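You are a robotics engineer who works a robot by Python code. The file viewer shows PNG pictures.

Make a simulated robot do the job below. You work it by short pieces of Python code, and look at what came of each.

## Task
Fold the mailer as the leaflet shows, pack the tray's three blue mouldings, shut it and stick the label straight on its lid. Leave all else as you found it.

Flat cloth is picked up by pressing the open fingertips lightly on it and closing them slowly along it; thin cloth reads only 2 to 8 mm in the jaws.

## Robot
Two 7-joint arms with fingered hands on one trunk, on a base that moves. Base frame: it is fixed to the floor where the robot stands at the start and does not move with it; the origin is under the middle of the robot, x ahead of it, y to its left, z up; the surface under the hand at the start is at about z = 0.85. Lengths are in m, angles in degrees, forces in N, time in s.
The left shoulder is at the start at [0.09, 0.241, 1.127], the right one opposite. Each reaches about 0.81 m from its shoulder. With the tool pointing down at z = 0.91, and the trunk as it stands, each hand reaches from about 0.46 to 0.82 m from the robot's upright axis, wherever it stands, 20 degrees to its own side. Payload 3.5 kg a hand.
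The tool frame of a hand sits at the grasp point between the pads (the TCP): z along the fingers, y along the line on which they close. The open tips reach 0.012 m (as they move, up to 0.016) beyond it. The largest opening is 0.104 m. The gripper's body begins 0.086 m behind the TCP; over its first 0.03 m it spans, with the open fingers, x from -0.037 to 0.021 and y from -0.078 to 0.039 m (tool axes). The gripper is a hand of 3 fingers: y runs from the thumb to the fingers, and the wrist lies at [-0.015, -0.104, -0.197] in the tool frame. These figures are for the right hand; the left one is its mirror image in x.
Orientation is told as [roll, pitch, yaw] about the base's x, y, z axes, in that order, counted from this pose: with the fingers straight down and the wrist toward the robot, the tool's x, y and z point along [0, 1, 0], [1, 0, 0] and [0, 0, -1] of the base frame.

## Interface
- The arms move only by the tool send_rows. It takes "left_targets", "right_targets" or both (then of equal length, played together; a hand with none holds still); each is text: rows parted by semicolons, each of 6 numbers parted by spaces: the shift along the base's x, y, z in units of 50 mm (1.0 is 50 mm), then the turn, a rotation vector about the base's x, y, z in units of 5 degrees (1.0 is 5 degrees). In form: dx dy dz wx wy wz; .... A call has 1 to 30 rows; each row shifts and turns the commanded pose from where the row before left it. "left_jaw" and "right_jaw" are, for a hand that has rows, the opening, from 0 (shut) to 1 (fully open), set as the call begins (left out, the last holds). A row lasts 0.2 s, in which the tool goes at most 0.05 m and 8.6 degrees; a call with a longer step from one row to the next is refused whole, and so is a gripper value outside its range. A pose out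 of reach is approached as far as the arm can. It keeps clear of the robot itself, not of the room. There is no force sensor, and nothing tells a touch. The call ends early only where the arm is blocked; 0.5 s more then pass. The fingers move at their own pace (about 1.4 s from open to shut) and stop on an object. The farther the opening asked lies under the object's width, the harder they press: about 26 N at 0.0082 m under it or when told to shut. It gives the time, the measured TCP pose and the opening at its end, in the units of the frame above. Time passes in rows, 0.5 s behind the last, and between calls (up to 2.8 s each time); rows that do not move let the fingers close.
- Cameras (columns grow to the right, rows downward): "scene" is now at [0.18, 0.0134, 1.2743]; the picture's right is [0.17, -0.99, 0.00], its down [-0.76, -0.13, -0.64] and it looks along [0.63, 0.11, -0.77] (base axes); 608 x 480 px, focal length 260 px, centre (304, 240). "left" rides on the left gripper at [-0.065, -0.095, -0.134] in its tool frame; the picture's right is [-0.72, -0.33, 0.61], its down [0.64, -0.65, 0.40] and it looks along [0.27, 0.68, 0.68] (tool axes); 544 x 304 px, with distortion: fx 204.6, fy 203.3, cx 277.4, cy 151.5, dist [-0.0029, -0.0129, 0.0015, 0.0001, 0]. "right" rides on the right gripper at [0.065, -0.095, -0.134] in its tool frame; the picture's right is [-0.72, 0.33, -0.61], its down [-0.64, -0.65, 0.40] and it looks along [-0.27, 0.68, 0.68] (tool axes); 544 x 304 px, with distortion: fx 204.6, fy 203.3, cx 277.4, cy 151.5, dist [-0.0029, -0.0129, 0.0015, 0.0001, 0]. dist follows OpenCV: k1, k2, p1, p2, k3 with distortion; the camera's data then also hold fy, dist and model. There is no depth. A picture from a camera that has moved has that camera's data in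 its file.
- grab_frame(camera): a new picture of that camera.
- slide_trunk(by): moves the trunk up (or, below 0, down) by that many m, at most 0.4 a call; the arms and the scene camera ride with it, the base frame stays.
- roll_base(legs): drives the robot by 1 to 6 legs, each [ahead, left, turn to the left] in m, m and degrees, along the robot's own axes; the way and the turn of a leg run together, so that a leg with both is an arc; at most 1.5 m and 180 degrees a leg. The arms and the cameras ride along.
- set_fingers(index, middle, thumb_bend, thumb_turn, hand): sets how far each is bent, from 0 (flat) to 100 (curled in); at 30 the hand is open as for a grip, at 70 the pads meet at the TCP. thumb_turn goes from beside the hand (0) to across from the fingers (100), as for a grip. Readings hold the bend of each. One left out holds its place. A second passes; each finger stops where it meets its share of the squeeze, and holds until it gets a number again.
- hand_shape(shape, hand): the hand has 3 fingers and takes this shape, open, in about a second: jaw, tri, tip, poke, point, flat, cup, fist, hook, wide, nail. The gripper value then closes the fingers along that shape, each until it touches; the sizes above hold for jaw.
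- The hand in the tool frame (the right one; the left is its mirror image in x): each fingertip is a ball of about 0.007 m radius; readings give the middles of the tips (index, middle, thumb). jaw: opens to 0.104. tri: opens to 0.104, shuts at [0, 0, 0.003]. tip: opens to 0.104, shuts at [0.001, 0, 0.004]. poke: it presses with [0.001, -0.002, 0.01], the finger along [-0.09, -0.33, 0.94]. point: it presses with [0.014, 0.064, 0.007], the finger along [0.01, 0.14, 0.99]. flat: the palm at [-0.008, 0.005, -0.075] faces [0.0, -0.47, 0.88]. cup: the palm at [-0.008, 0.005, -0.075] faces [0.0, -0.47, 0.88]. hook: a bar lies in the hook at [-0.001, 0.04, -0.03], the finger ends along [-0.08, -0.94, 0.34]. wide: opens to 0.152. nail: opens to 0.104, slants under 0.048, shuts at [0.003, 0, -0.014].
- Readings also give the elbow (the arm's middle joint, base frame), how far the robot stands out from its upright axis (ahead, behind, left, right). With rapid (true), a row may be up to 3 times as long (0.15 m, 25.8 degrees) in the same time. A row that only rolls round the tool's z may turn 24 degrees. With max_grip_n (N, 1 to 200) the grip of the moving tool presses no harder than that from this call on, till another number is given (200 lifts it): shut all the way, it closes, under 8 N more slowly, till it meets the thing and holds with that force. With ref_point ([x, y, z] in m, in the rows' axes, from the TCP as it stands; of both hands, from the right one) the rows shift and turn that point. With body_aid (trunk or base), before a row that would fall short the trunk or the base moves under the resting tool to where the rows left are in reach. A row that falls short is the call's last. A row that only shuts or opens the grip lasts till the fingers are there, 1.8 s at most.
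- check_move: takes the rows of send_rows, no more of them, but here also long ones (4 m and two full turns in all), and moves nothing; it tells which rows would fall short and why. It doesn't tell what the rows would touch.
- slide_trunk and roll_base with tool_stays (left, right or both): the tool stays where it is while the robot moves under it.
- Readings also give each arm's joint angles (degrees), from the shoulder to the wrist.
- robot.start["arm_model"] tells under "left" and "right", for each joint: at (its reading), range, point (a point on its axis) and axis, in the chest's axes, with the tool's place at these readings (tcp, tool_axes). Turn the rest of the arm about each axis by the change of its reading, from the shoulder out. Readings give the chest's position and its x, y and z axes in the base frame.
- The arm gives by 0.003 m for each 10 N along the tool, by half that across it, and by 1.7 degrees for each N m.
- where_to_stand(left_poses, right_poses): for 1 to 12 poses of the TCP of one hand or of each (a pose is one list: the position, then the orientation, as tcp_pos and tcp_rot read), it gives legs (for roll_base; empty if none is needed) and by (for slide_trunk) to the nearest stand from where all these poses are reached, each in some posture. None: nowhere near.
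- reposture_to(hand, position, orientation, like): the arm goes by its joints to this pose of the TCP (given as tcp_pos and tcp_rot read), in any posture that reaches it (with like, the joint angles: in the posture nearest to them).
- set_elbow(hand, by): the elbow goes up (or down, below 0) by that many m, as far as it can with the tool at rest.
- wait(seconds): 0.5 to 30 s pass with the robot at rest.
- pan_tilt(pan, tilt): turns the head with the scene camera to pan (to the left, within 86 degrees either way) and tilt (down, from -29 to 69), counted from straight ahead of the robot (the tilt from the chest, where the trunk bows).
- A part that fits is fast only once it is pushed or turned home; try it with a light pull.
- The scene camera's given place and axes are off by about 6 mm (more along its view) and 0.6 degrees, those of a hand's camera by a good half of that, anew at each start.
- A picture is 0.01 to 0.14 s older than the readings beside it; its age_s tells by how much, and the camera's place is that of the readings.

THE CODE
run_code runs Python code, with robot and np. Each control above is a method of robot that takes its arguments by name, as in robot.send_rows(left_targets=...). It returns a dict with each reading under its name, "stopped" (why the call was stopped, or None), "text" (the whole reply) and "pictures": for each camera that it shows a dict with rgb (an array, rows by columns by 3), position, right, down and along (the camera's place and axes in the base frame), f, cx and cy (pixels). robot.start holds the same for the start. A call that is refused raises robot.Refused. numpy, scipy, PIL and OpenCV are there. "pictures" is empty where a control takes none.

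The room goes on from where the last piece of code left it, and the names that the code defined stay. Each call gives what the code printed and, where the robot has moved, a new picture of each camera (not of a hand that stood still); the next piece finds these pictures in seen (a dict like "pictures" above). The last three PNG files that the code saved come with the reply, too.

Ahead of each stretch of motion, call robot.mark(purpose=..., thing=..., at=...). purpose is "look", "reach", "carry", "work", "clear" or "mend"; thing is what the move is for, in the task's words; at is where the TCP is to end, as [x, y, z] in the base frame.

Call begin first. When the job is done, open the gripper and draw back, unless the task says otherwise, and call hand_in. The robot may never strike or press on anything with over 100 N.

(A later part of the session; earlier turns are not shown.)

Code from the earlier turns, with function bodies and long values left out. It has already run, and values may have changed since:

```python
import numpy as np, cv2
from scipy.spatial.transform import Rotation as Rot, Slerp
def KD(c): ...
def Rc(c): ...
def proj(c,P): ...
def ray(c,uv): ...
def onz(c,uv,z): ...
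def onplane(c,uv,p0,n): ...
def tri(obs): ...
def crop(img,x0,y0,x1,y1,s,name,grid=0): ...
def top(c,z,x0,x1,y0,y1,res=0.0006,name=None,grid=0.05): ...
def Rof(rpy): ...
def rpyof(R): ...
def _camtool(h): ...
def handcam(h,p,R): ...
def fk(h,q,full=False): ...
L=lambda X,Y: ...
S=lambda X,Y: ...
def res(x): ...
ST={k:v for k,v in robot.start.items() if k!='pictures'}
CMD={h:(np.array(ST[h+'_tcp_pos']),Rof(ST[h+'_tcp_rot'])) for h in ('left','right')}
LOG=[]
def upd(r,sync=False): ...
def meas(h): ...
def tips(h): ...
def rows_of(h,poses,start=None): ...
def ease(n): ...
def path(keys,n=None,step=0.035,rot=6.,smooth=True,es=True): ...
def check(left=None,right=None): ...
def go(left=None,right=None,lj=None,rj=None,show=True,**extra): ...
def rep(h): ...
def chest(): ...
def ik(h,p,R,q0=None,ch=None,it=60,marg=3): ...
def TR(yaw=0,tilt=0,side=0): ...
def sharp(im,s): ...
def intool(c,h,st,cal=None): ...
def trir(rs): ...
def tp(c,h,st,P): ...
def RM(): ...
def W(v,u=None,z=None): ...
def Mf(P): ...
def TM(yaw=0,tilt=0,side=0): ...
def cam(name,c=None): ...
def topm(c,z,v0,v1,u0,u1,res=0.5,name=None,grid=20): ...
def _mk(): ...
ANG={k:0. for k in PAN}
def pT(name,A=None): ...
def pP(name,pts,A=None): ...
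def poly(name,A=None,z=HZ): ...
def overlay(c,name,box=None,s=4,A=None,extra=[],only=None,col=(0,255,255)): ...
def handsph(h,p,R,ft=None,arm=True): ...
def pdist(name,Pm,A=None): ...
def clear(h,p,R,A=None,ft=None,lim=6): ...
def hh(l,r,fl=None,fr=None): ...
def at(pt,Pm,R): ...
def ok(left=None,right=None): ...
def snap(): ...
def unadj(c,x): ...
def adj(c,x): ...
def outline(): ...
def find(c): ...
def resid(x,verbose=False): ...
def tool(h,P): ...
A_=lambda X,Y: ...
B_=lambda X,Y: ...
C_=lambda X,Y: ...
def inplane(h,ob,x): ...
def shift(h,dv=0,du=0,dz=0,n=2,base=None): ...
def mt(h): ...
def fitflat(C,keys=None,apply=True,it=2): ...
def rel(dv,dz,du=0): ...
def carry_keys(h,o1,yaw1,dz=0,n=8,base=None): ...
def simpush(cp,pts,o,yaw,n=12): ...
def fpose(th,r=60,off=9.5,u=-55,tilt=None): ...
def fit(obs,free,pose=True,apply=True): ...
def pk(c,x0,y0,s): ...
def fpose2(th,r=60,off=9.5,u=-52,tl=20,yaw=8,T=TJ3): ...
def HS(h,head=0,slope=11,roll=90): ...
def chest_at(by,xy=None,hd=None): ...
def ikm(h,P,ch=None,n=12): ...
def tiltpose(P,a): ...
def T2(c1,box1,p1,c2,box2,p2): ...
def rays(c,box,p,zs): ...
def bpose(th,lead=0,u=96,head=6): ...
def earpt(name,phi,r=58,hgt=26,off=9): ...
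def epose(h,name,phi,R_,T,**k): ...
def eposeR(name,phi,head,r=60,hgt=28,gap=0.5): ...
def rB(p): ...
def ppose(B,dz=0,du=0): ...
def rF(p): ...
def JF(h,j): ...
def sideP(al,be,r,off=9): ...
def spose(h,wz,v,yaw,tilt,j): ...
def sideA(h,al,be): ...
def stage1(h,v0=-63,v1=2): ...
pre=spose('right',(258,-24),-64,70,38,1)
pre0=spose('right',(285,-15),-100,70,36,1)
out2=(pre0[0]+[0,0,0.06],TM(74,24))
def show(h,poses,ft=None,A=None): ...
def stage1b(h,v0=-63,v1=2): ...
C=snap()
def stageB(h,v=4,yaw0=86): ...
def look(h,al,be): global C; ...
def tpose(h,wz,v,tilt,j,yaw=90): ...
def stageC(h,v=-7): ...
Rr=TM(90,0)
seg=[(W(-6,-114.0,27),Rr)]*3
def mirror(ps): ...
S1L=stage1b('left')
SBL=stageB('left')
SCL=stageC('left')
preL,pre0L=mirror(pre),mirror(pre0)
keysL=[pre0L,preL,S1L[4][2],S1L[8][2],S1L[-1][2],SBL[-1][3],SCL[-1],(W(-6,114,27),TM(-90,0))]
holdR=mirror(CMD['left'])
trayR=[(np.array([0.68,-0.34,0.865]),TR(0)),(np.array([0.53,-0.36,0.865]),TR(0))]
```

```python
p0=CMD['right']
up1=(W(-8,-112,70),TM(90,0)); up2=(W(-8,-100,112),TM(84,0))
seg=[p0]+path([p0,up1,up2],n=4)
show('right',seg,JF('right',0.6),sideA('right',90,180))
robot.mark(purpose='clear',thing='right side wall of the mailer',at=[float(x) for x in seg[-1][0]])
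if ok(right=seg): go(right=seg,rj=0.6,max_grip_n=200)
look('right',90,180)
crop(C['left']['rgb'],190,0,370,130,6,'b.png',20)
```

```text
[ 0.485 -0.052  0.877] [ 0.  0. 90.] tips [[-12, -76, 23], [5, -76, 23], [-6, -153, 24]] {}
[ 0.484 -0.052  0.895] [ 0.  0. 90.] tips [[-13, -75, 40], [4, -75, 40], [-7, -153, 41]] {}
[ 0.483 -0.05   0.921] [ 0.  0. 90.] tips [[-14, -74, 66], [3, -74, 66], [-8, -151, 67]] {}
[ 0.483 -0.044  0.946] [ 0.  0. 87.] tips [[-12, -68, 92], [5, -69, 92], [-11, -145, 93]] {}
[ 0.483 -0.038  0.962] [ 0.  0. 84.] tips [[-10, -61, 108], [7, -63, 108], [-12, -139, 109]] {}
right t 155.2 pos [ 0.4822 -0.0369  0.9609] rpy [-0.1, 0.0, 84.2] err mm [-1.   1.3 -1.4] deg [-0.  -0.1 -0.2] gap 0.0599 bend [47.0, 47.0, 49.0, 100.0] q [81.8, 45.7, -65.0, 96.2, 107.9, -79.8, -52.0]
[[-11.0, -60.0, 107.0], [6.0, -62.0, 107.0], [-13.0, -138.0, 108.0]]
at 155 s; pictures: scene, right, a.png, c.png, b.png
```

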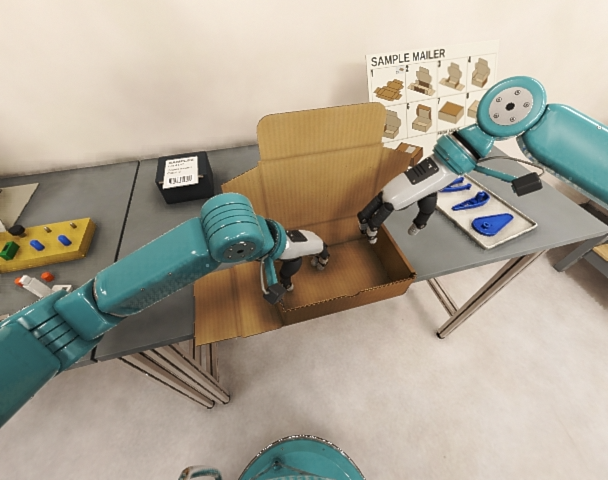

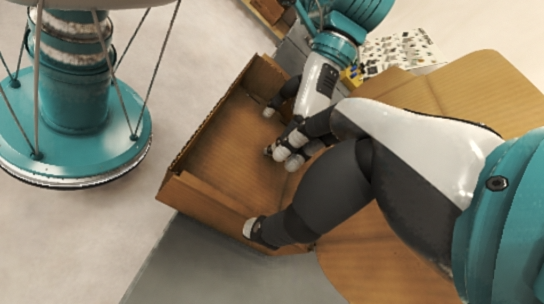

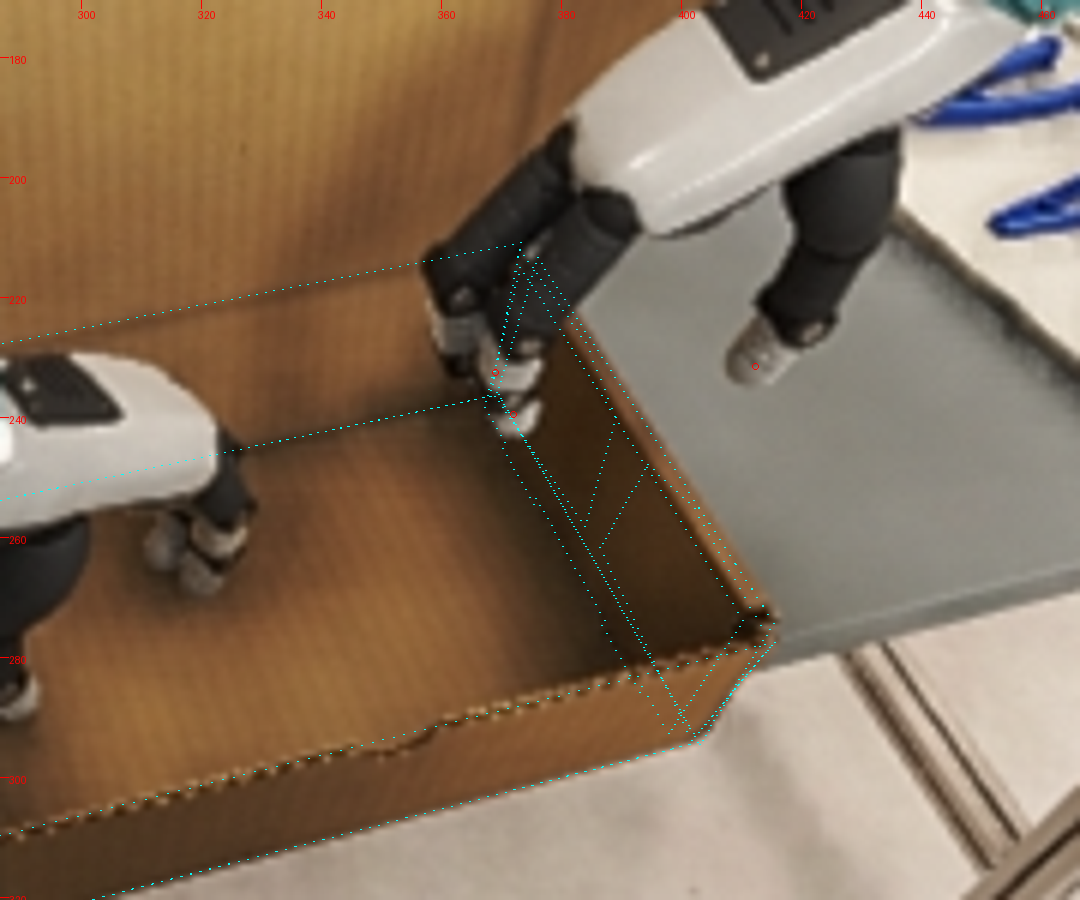

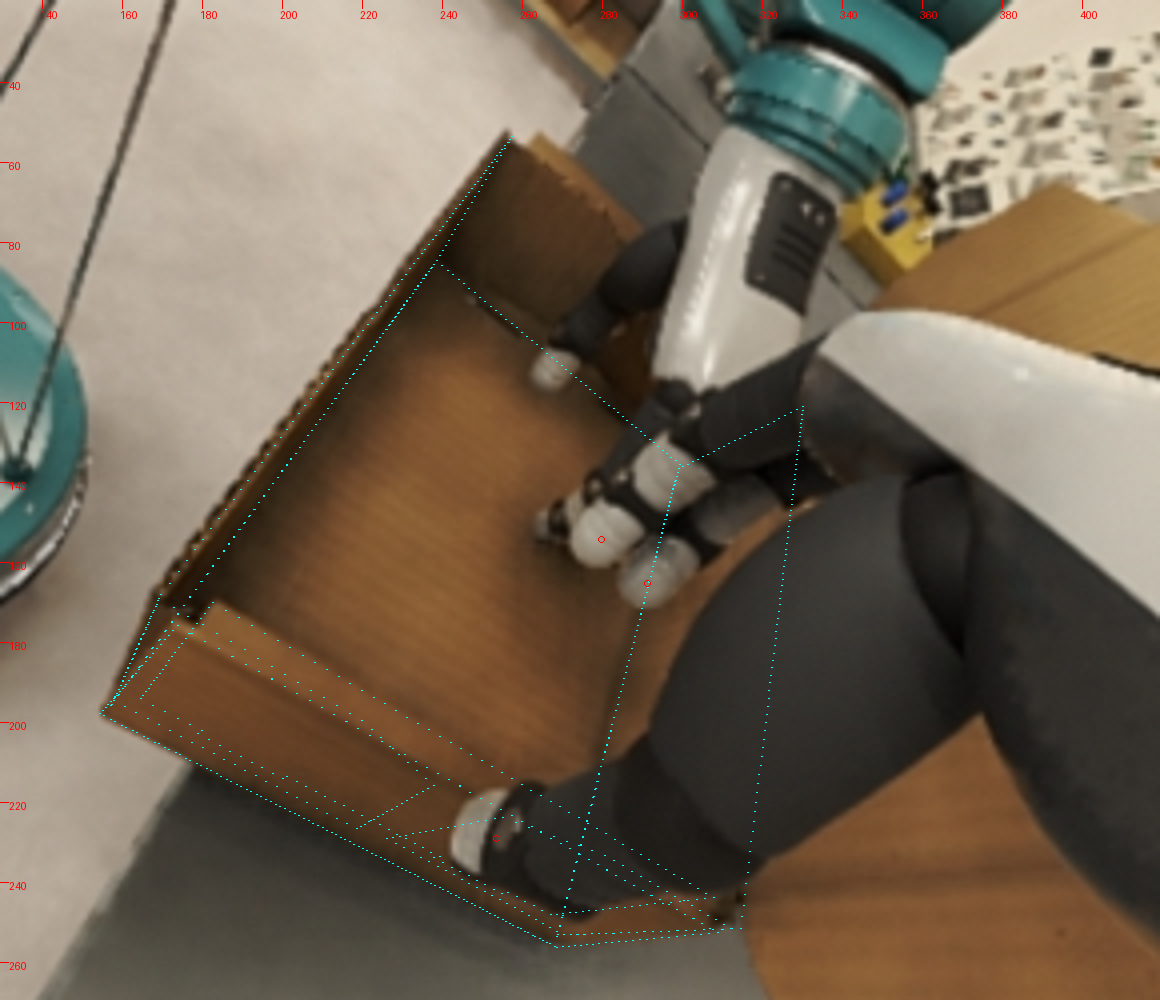

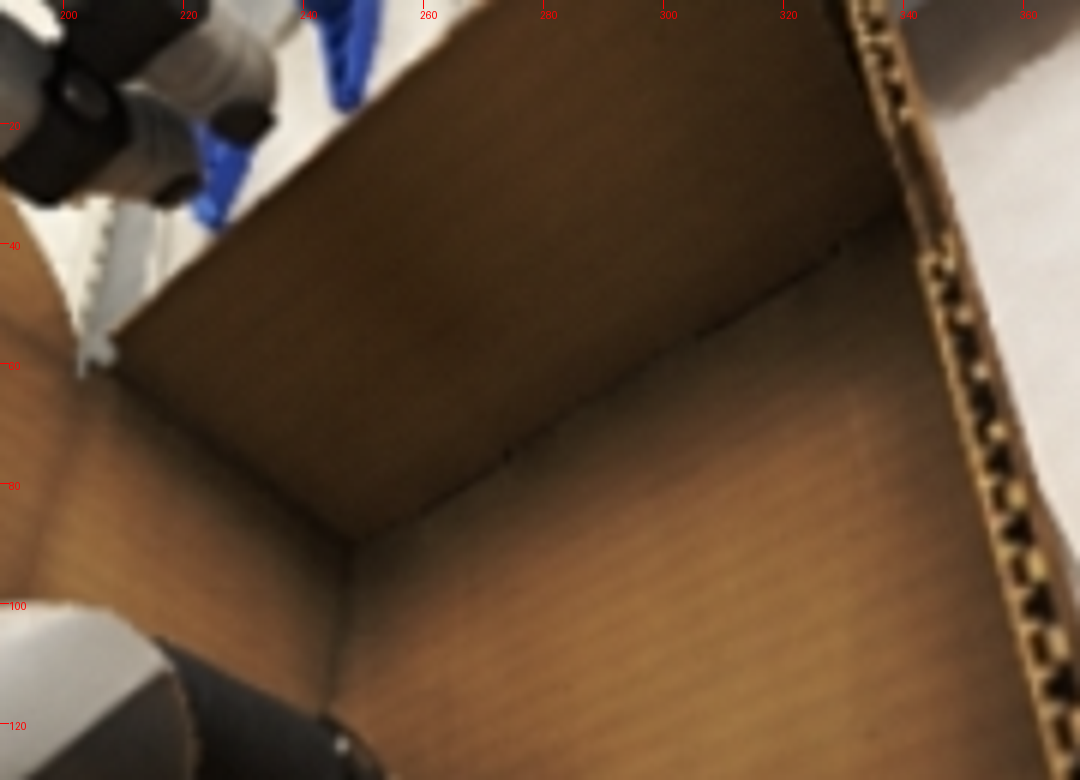

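```python
ANG.update(oR=90,sR=90,iR=90,eFR=90,eBR=90)
def leg_to(x,y,hd):
    rx,ry,rh=ST['robot x, y, heading']; th=np.radians(hd-rh); m=np.radians(rh)+th/2
    d=np.array([x-rx,y-ry]); s=np.sinc(th/2/np.pi)
    return [float((d[0]*np.cos(m)+d[1]*np.sin(m))/s),float((-d[0]*np.sin(m)+d[1]*np.cos(m))/s),float(hd-rh)]
def ride(ps,leg,t=1.):
    rx,ry,rh=ST['robot x, y, heading']; th=np.radians(leg[2])*t; m=np.radians(rh)+th/2; s=np.sinc(th/2/np.pi)*t
    o=np.array([rx,ry,0]); o2=o+s*np.array([leg[0]*np.cos(m)-leg[1]*np.sin(m),leg[0]*np.sin(m)+leg[1]*np.cos(m),0])
    Rz=Rot.from_euler('z',th).as_matrix(); return (o2+Rz@(ps[0]-o),Rz@ps[1])
leg=leg_to(0.035,0.05,0); print(leg)
l0=CMD['left']
lk=[l0,(W(5,58,70),TM(-65,0)),(W(5,85,125),TM(-70,3)),(W(20,200,140),TM(-80,8))]
sl=path(lk,step=0.04)
show('left',sl)
for t in (0,.33,.66,1):
    show('left',[ride(sl[-1],leg,t)]); show('right',[ride(CMD['right'],leg,t)])
print(ok(left=sl))
```

```text
[-0.0037204994331778707, -0.19274622151295687, 14.9]
[0.495 0.12  0.882] [  0.   0. -65.] tips [[15, 19, 28], [31, 27, 27], [-11, 92, 29]] {}
[0.495 0.12  0.915] [  0.   0. -65.] tips [[16, 19, 61], [31, 27, 61], [-10, 91, 62]] {}
[0.495 0.132 0.959] [ -0.  -2. -68.] tips [[14, 30, 106], [30, 37, 105], [-9, 104, 104]] {}
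[0.496 0.159 0.98 ] [ -0.  -4. -71.] tips [[12, 57, 128], [28, 63, 127], [-6, 132, 124]] {}
[0.499 0.195 0.987] [ -0.  -6. -75.] tips [[13, 93, 136], [30, 97, 135], [0, 168, 129]] {}
[0.505 0.232 0.99 ] [ -0.  -7. -78.] tips [[17, 130, 140], [34, 134, 140], [8, 206, 132]] {}
[0.509 0.262 0.99 ] [  0.  -8. -80.] tips [[20, 159, 142], [38, 163, 141], [14, 235, 132]] {}
[0.509 0.262 0.99 ] [  0.  -8. -80.] tips [[20, 159, 142], [38, 163, 141], [14, 235, 132]] {}
[ 0.483 -0.038  0.962] [ 0.  0. 84.] tips [[-10, -62, 109], [7, -64, 108], [-12, -139, 109]] {}
[0.491 0.238 0.99 ] [  0.  -8. -75.] tips [[5, 136, 142], [22, 141, 141], [-8, 211, 132]] {}
[ 0.491 -0.063  0.962] [ 0.  0. 89.] tips [[-6, -87, 109], [11, -87, 108], [-1, -164, 109]] {}
[0.475 0.213 0.99 ] [  0.  -8. -70.] tips [[-8, 111, 142], [9, 118, 141], [-27, 185, 132]] {}
[ 0.5   -0.087  0.962] [ 0.  0. 94.] tips [[0, -112, 109], [17, -111, 108], [12, -188, 109]] {}
[0.46  0.186 0.99 ] [  0.  -8. -65.] tips [[-19, 85, 142], [-3, 93, 141], [-45, 157, 132]] {}
[ 0.512 -0.111  0.962] [ 0.  0. 99.] tips [[9, -136, 109], [26, -134, 108], [27, -212, 109]] {}
True
at 155 s; pictures: scene
```

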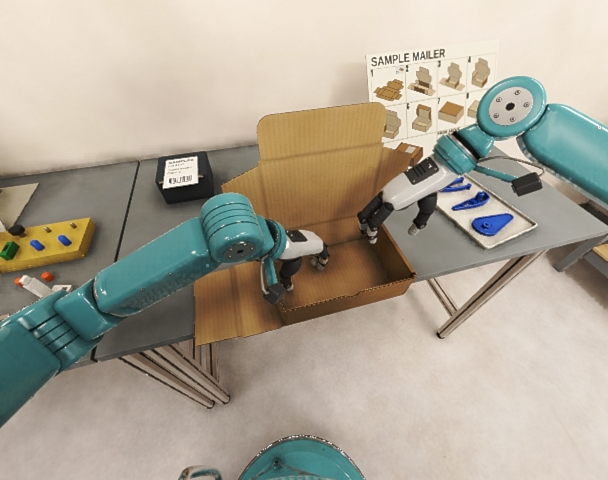

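```python
robot.mark(purpose='clear',thing='mailer base',at=[float(x) for x in sl[-1][0]])
if ok(left=sl):
    r=go(left=sl,lj=1.0)
    if not r.get('stopped'):
        robot.mark(purpose='reach',thing='left side wall of the mailer',at=[float(x) for x in ride(sl[-1],leg)[0]])
        upd(robot.roll_base(legs=[leg]),True)
print(ST['robot x, y, heading'],ST['trunk travel left (down, up)']); rep('left'); rep('right')
C=snap()
overlay(C['scene'],'a.png',box=(110,90,450,360),s=3.5)
overlay(C['right'],'c.png',s=2)
overlay(C['left'],'b.png',s=2)
```

```text
left t 157.6 pos [0.5103 0.2611 0.9895] rpy [-0.4, -8.2, -79.5] err mm [ 1.  -0.9 -0.8] deg [-0.3  0.4  0.1] gap 0.0965 bend [31.0, 30.0, 34.0, 97.0] q [52.8, 46.8, -29.8, 127.9, 79.9, -79.5, -3.3]
[0.0346, 0.0489, 0.2] [-0.256, 0.498]
left t 159.7 pos [0.4601 0.1871 0.9896] rpy [-0.4, -8.1, -64.5] err mm [0. 0. 0.] deg [0. 0. 0.] gap 0.0965 bend [31.0, 30.0, 34.0, 97.0] q [52.8, 46.8, -29.8, 127.9, 79.9, -79.5, -3.3]
right t 159.7 pos [ 0.5133 -0.1085  0.9609] rpy [-0.1, -0.1, 99.4] err mm [0. 0. 0.] deg [0. 0. 0.] gap 0.0599 bend [47.0, 47.0, 49.0, 100.0] q [81.7, 45.7, -65.0, 96.1, 108.0, -79.8, -52.2]
at 161 s; pictures: scene, right, left, a.png, c.png, b.png
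```

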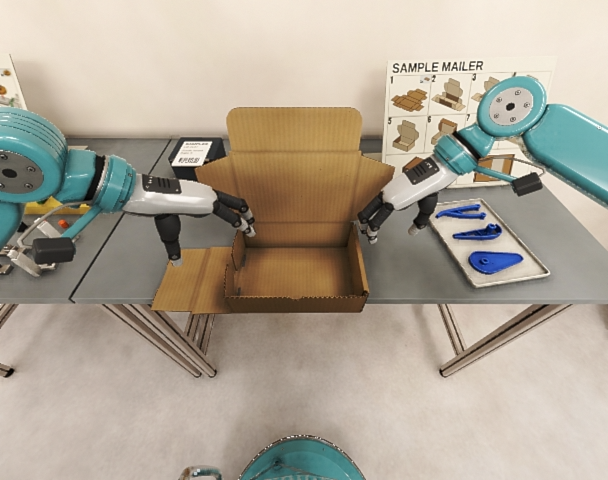

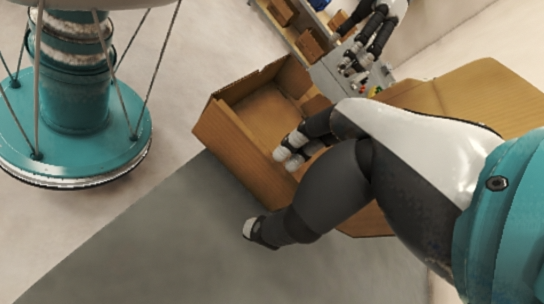

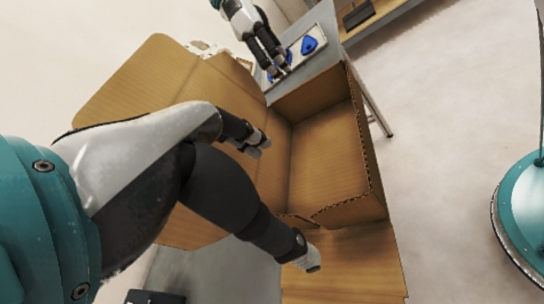

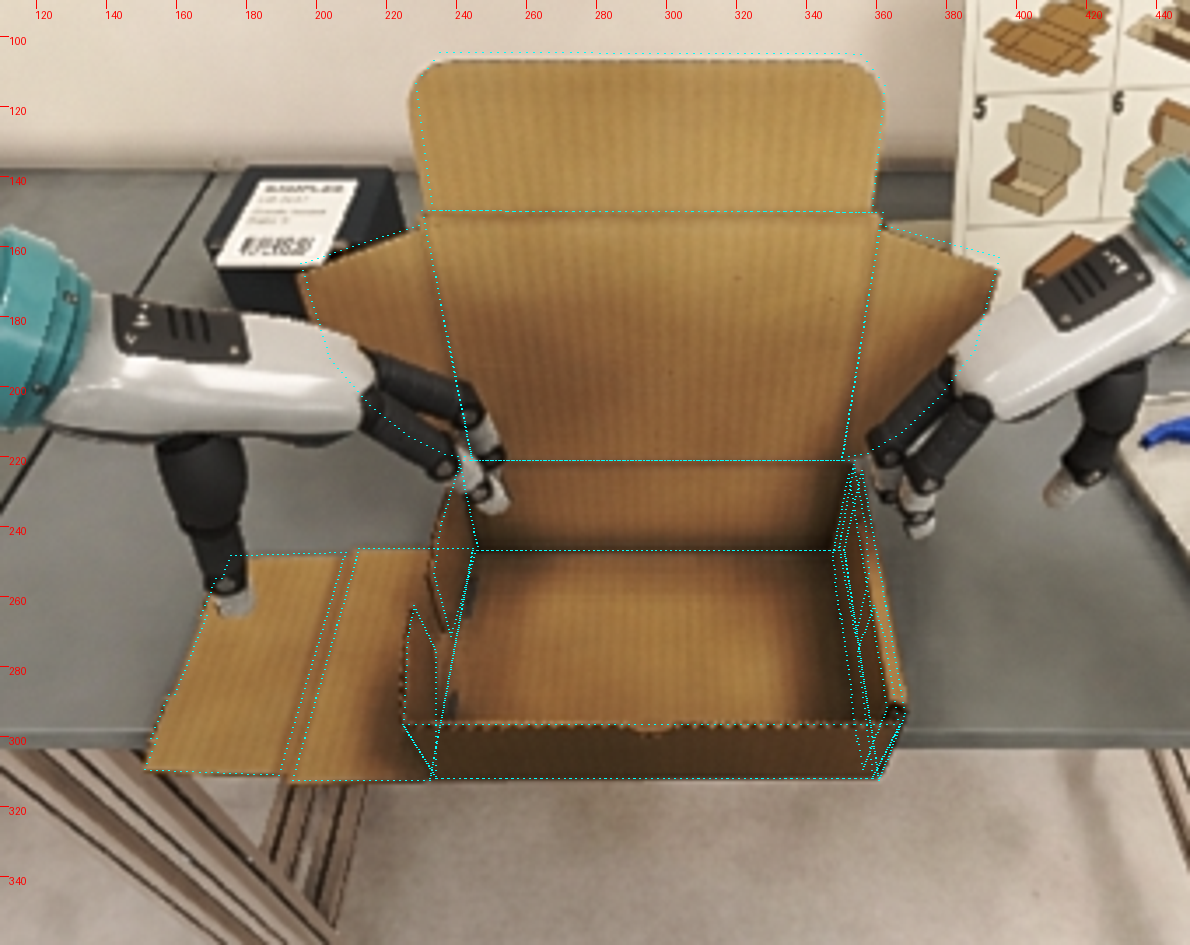

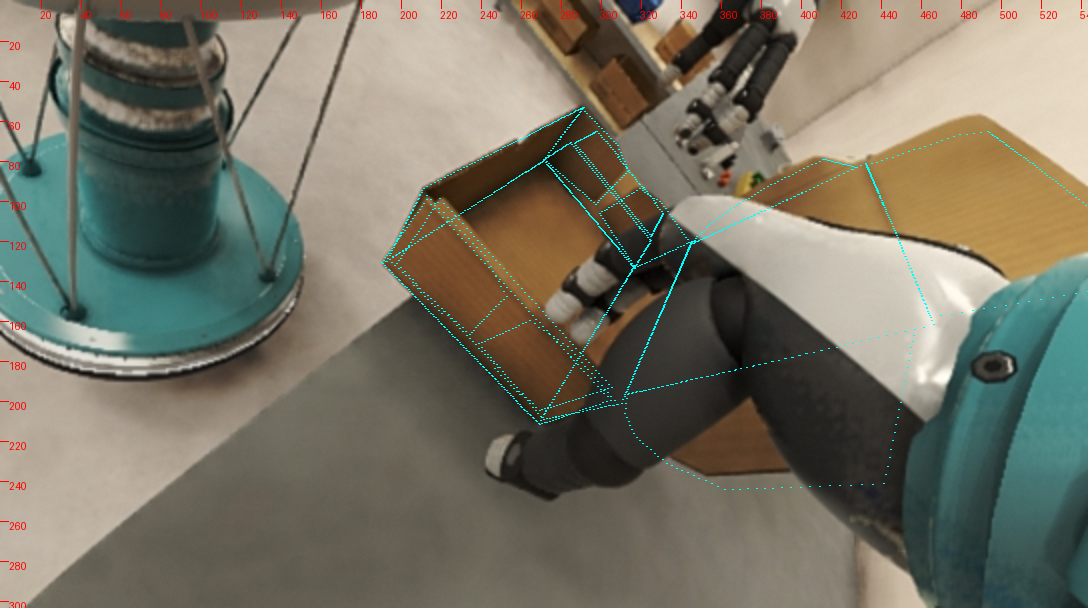

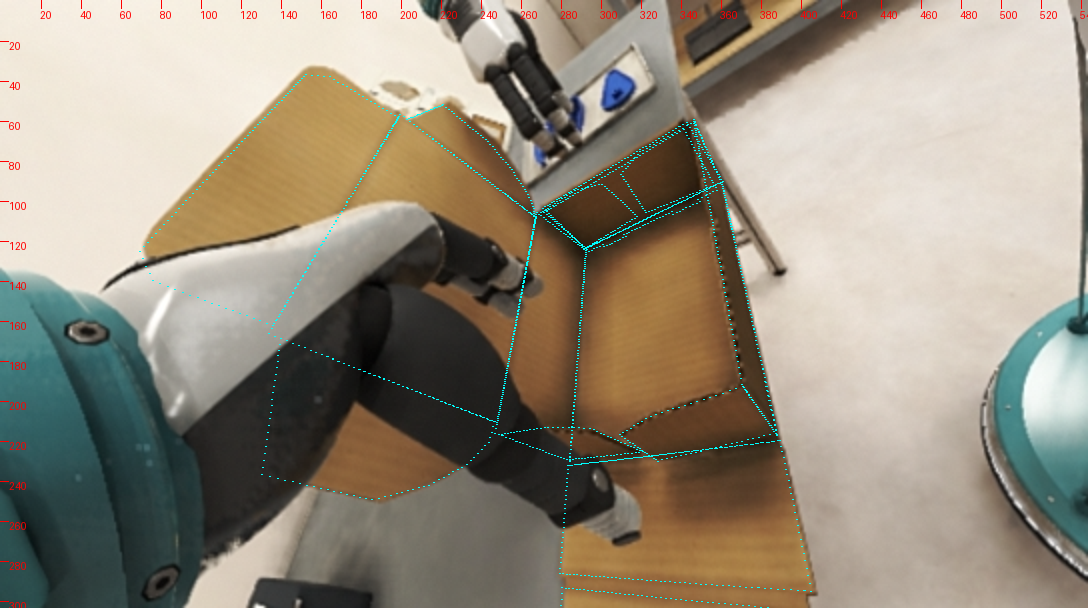

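```python
C_sq=C
holdR=(W(4.6,-60,8),TM(65,0))
rk=[CMD['right'],(W(10,-95,112),TM(78,0)),(W(5,-63,80),TM(67,0)),(W(4.6,-60,25),TM(65,0)),holdR]
sr=path(rk,n=8)
out2L=mirror(out2)
lk=[CMD['left'],(W(-80,260,105),TM(-70,18)),(W(-122,325,20),TM(-71,28)),pre0L,preL]
sl=path(lk,step=0.04)
show('right',sr,JF('right',0.65)); print(); show('left',sl,JF('left',1))
print(len(sr),len(sl),ok(left=sl,right=sr+[sr[-1]]*(len(sl)-len(sr))))
print(ok(left=sl+[s[2] for s in S1L]))
```

```text
[ 0.511 -0.094  0.962] [-0. -0. 96.] tips [[10, -116, 107], [27, -115, 107], [23, -198, 108]] {}
[ 0.508 -0.075  0.962] [-0. -0. 91.] tips [[10, -96, 108], [27, -96, 108], [17, -179, 109]] {}
[ 0.504 -0.052  0.962] [-0. -0. 84.] tips [[11, -73, 108], [28, -75, 108], [9, -156, 109]] {}
[ 0.501 -0.029  0.962] [ 0.  0. 77.] tips [[13, -50, 107], [29, -54, 107], [0, -132, 108]] {}
[ 0.497 -0.005  0.942] [ 0.  0. 70.] tips [[14, -27, 87], [30, -33, 87], [-9, -107, 88]] {}
[0.496 0.001 0.912] [ 0.  0. 67.] tips [[16, -22, 58], [31, -28, 58], [-12, -100, 59]] {'eFR': ('thumb', 1.6), 'oR': ('thumb', 2.4), 'sR': ('thumb', -4.1), 'iR': ('thumb', -5.6)}
[0.496 0.002 0.88 ] [ 0.  0. 66.] tips [[16, -20, 25], [32, -28, 25], [-13, -98, 26]] {'eFR': ('thumb', -4.0), 'oR': ('thumb', -1.0), 'sR': ('thumb', -7.2), 'iR': ('thumb', -9.0)}
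[0.496 0.002 0.858] [ 0.  0. 65.] tips [[16, -20, 4], [32, -28, 4], [-13, -98, 5]] {'base': ('indextip', -6.0), 'eFR': ('thumb', -5.3), 'oR': ('thumb', -1.8), 'sR': ('thumb', -6.8), 'iR': ('thumb', -9.8), 'table': ('indextip', -3.0)}

[0.452 0.212 0.988] [ -0. -10. -65.] tips [[-19, 95, 144], [-3, 102, 144], [-62, 204, 125]] {}
[0.441 0.245 0.983] [ -0. -12. -66.] tips [[-31, 127, 141], [-15, 134, 141], [-71, 237, 118]] {}
[0.428 0.281 0.973] [ -0. -14. -68.] tips [[-46, 163, 134], [-30, 170, 134], [-83, 273, 105]] {}
[0.412 0.316 0.958] [ -0. -18. -69.] tips [[-63, 199, 122], [-47, 205, 122], [-97, 308, 87]] {}
[0.392 0.351 0.933] [ -0. -22. -70.] tips [[-84, 234, 100], [-68, 240, 100], [-115, 341, 58]] {}
[0.373 0.379 0.894] [ -0. -26. -70.] tips [[-104, 264, 65], [-88, 270, 65], [-133, 368, 14]] {}
[0.364 0.388 0.851] [  0. -30. -70.] tips [[-112, 274, 27], [-96, 280, 27], [-141, 374, -32]] {'table': ('thumbtip', -39.9)}
[0.361 0.389 0.808] [  0. -35. -70.] tips [[-116, 279, -11], [-100, 284, -11], [-143, 373, -79]] {'table': ('thumbtip', -86.4)}
[0.373 0.38  0.796] [  0. -37. -70.] tips [[-104, 271, -22], [-88, 276, -22], [-132, 363, -92]] {'table': ('thumbtip', -100.0)}
[0.398 0.362 0.793] [ -0. -38. -70.] tips [[-80, 252, -24], [-64, 258, -24], [-107, 343, -96]] {'iL': ('middle', 3.7), 'table': ('thumbtip', -104.0)}
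8 10 True
True
at 163 s; pictures: scene
```

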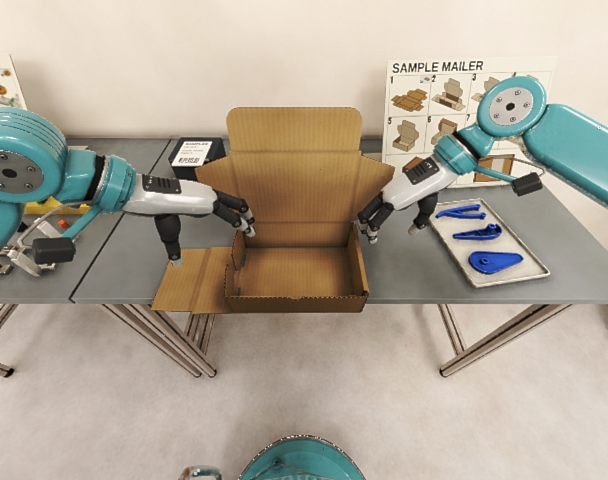

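```python
holdR=(W(4.6,-40,8.5),TM(65,0))
rk=[CMD['right'],(W(10,-85,114),TM(78,0)),(W(5,-44,85),TM(67,0)),(W(4.6,-40,25),TM(65,0)),holdR]
sr=path(rk,n=8)
show('right',sr,JF('right',0.55))
for (al,be,j,ps) in SBL[-2:]: print(hh(ps,holdR,JF('left',j),JF('right',.55)))
for ps in SCL: print(hh(ps,holdR,JF('left',.46),JF('right',.55)))
for be in (70,90,110,130): print(be,clear('right',*holdR,sideA('left',90,be),JF('right',.55),30))
print(ok(left=sl,right=sr+[sr[-1]]*(len(sl)-len(sr))))
```

```text
[ 0.511 -0.093  0.962] [-0. -0. 96.] tips [[10, -120, 108], [27, -118, 108], [23, -191, 109]] {}
[ 0.508 -0.071  0.964] [-0. -0. 90.] tips [[10, -97, 109], [27, -97, 109], [16, -170, 110]] {}
[ 0.504 -0.045  0.964] [-0. -0. 84.] tips [[11, -71, 110], [28, -73, 110], [9, -143, 111]] {}
[ 0.5   -0.017  0.963] [ 0.  0. 77.] tips [[12, -42, 109], [28, -46, 109], [1, -114, 110]] {}
[0.496 0.014 0.944] [ 0.  0. 70.] tips [[12, -13, 90], [28, -19, 90], [-7, -82, 91]] {}
[0.496 0.02  0.914] [ 0.  0. 67.] tips [[14, -7, 60], [29, -13, 60], [-10, -75, 61]] {}
[0.495 0.022 0.88 ] [ 0.  0. 66.] tips [[14, -5, 26], [30, -12, 26], [-11, -73, 27]] {}
[0.495 0.022 0.859] [ 0.  0. 65.] tips [[14, -5, 4], [30, -12, 4], [-11, -73, 5]] {'base': ('indextip', -5.5), 'table': ('indextip', -2.5)}
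(50, 'middletip', 'index')
(44, 'middletip', 'index')
(50, 'middletip', 'index')
(45, 'middle', 'index')
(38, 'middle', 'index')
(32, 'middle', 'index')
70 {'base': ('indextip', -5.5), 'eFR': ('thumb', 16.1), 'eBR': ('thumb', 26.9), 'oR': ('thumb', 19.6), 'sR': ('thumb', 13.9), 'iR': ('thumb', 11.6), 'table': ('indextip', -2.5)}
90 {'base': ('indextip', -5.5), 'iL': ('index', 29.4), 'eFR': ('thumb', 16.1), 'eBR': ('thumb', 26.9), 'oR': ('thumb', 19.6), 'sR': ('thumb', 13.9), 'iR': ('thumb', 11.6), 'table': ('indextip', -2.5)}
110 {'base': ('indextip', -5.5), 'iL': ('index', 25.9), 'eFR': ('thumb', 16.1), 'eBR': ('thumb', 26.9), 'oR': ('thumb', 19.6), 'sR': ('thumb', 13.9), 'iR': ('thumb', 11.6), 'table': ('indextip', -2.5)}
130 {'base': ('indextip', -5.5), 'eFR': ('thumb', 16.1), 'eBR': ('thumb', 26.9), 'oR': ('thumb', 19.6), 'sR': ('thumb', 13.9), 'iR': ('thumb', 11.6), 'table': ('indextip', -2.5)}
True
at 165 s; pictures: scene
```

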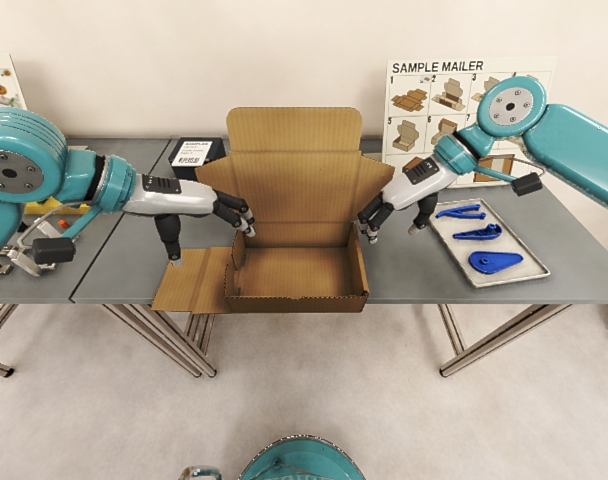

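```python
robot.mark(purpose='reach',thing='left side wall of the mailer',at=[float(x) for x in sl[-1][0]])
if ok(left=sl,right=sr+[sr[-1]]*(len(sl)-len(sr))): go(left=sl,right=sr)
print(np.round(Mf(tips('left'))),np.round(Mf(tips('right'))))
C=snap()
overlay(C['scene'],'a.png',box=(60,190,400,380),s=3.5,extra=list(tips('left'))+list(tips('right')))
overlay(C['left'],'b.png',s=2,extra=list(tips('left')))
```

```text
Traceback (most recent call last):
  File "code89", line 2, in <module>
    if ok(left=sl,right=sr+[sr[-1]]*(len(sl)-len(sr))): go(left=sl,right=sr)
                                                        ~~^^^^^^^^^^^^^^^^^^
Refused: row 6 steps farther than a row can; nothing moved
at 166 s; pictures: scene
```

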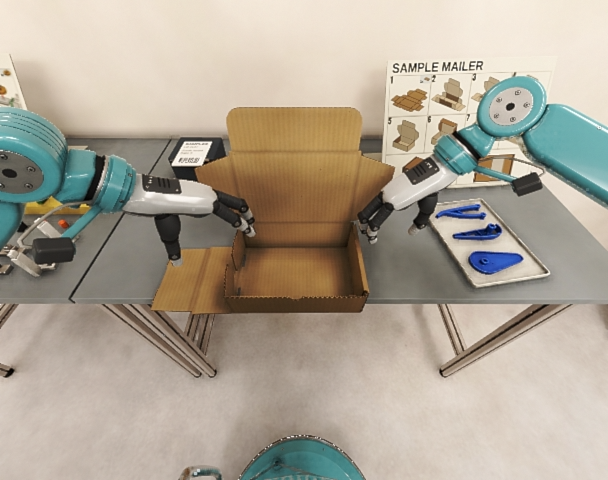

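```python
def maxstep(h,seg):
    ps=[CMD[h]]+list(seg)
    return (round(max(np.linalg.norm(b[0]-a[0]) for a,b in zip(ps,ps[1:])),4),round(max(np.degrees(Rot.from_matrix(b[1]@a[1].T).magnitude()) for a,b in zip(ps,ps[1:])),1))
def P(h,keys,n=None,step=0.038,rot=6.4,**kw):
    """path from the commanded pose, with enough rows"""
    seg=path([CMD[h]]+list(keys),n=n,step=step,rot=rot,**kw)
    while maxstep(h,seg)[0]>0.0485 or maxstep(h,seg)[1]>8.4: seg=path([CMD[h]]+list(keys),n=len(seg)+1,step=step,rot=rot,**kw)
    return seg
def pad(s,n): return list(s)+[s[-1]]*(n-len(s))
def run(left=None,right=None,**kw):
    n=max(len(left or []),len(right or []))
    l=pad(left,n) if left else None; r_=pad(right,n) if right else None
    if ok(l,r_): return go(l,r_,**kw)
    print('NOT RUN'); return {'stopped':'not run'}
sl=P('left',lk[1:],n=11); sr=P('right',rk[1:],n=9)
print(len(sl),len(sr),maxstep('left',sl),maxstep('right',sr))
robot.mark(purpose='reach',thing='left side wall of the mailer',at=[float(x) for x in sl[-1][0]])
run(sl,sr)
print(np.round(Mf(tips('left'))),np.round(Mf(tips('right'))))
C=snap()
overlay(C['scene'],'a.png',box=(60,190,400,380),s=3.5,extra=list(tips('left'))+list(tips('right')))
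overlay(C['left'],'b.png',s=2,extra=list(tips('left')))
```

```text
11 9 (np.float64(0.0478), np.float64(4.5)) (np.float64(0.0295), np.float64(6.4))
left t 170.4 pos [0.3994 0.364  0.7933] rpy [-0.2, -38.1, -69.6] err mm [1.8 2.4 0.2] deg [-0.1  0.1 -0.1] gap 0.0965 bend [31.0, 30.0, 34.0, 97.0] q [-4.8, 36.2, 17.9, 90.8, 113.9, -83.2, -91.0]
right t 170.4 pos [0.4959 0.0235 0.8647] rpy [-0.2, -0.1, 65.6] err mm [0.5 1.6 5.9] deg [ 0.  -0.2  0.2] gap 0.0623 bend [46.0, 46.0, 46.0, 100.0] q [74.8, 34.1, -78.5, 109.5, 64.6, -57.2, 8.6]
[[ -78.  255.  -22.]
 [ -62.  260.  -24.]
 [-104.  345.  -95.]] [[ 16.  -1.  11.]
 [ 31.  -9.  11.]
 [-11. -74.  11.]]
at 172 s; pictures: scene, right, left, a.png, b.png
```

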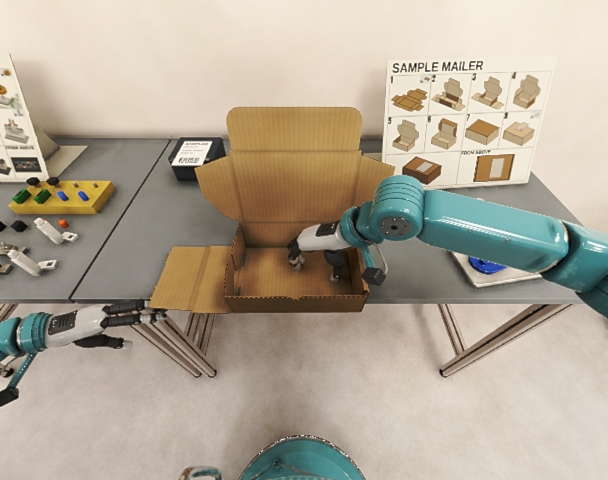

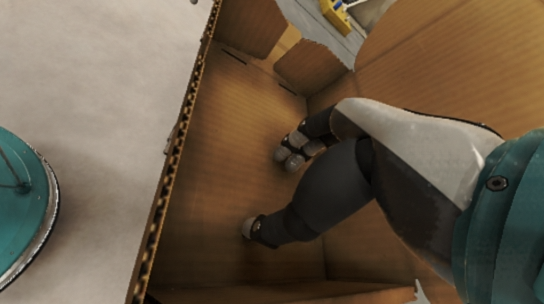

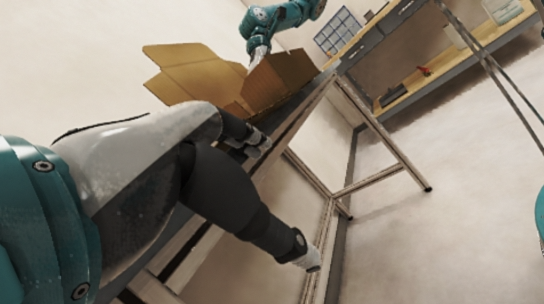

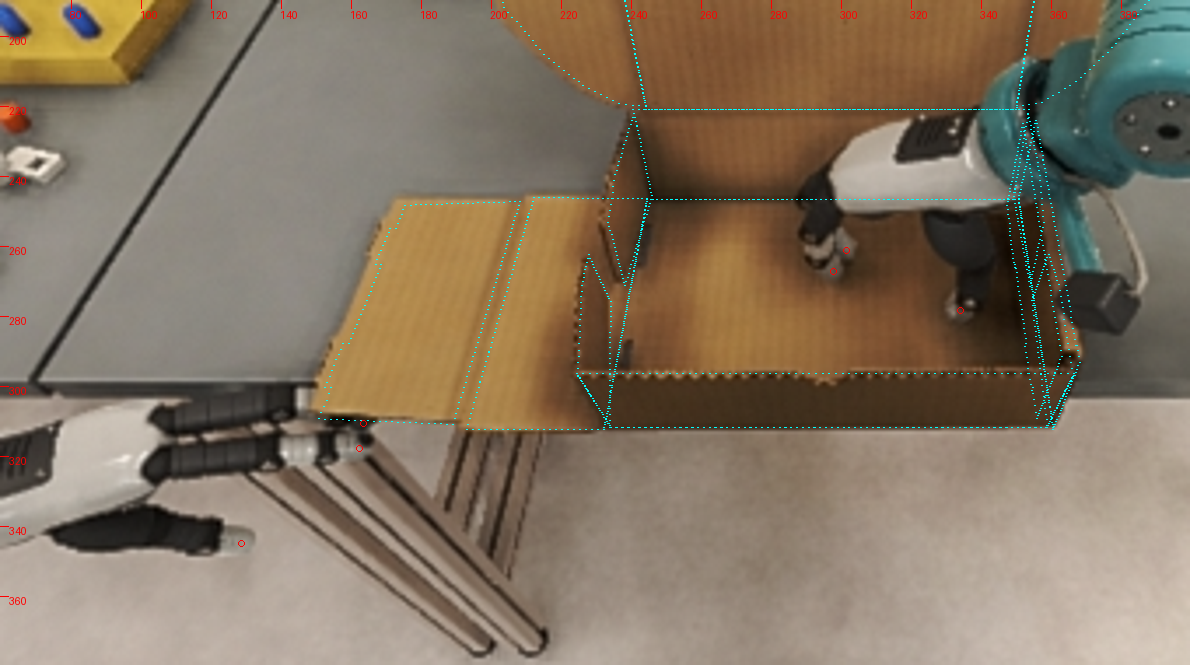

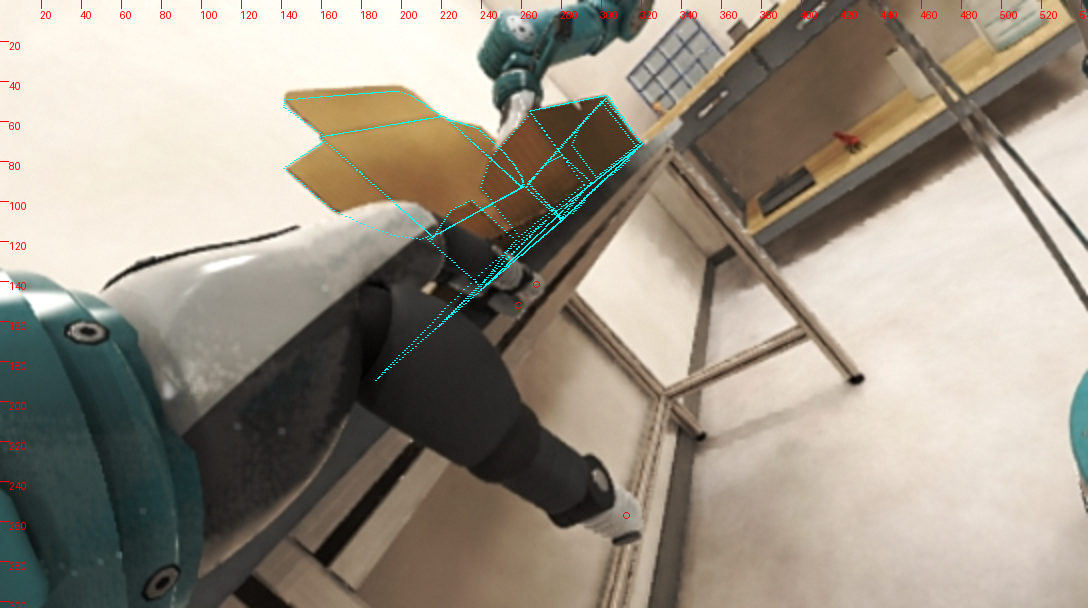

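```python
print(ST['left_elbow'])
seg=[s[2] for s in S1L]; print(maxstep('left',seg))
robot.mark(purpose='work',thing='left side wall of the mailer',at=[float(x) for x in seg[-1][0]])
run(left=seg)
print(ST['left_elbow'])
look('left',89,34)
```

```text
[0.0805, 0.4766, 0.9222]
(np.float64(0.0269), np.float64(2.5))
left t 175.3 pos [0.4766 0.2071 0.958 ] rpy [0.1, -32.0, -85.7] err mm [-0.5 -0.3  2.4] deg [ 0.  -0.1 -0. ] gap 0.0955 bend [32.0, 32.0, 34.0, 97.0] q [33.7, 39.7, -12.1, 106.7, 106.4, -78.2, -53.8]
[0.2349, 0.4793, 0.9537]
[[-15.0, 95.0, 137.0], [1.0, 95.0, 135.0], [-16.0, 194.0, 74.0]]
at 175 s; pictures: scene, right, left, a.png, c.png, b.png
```

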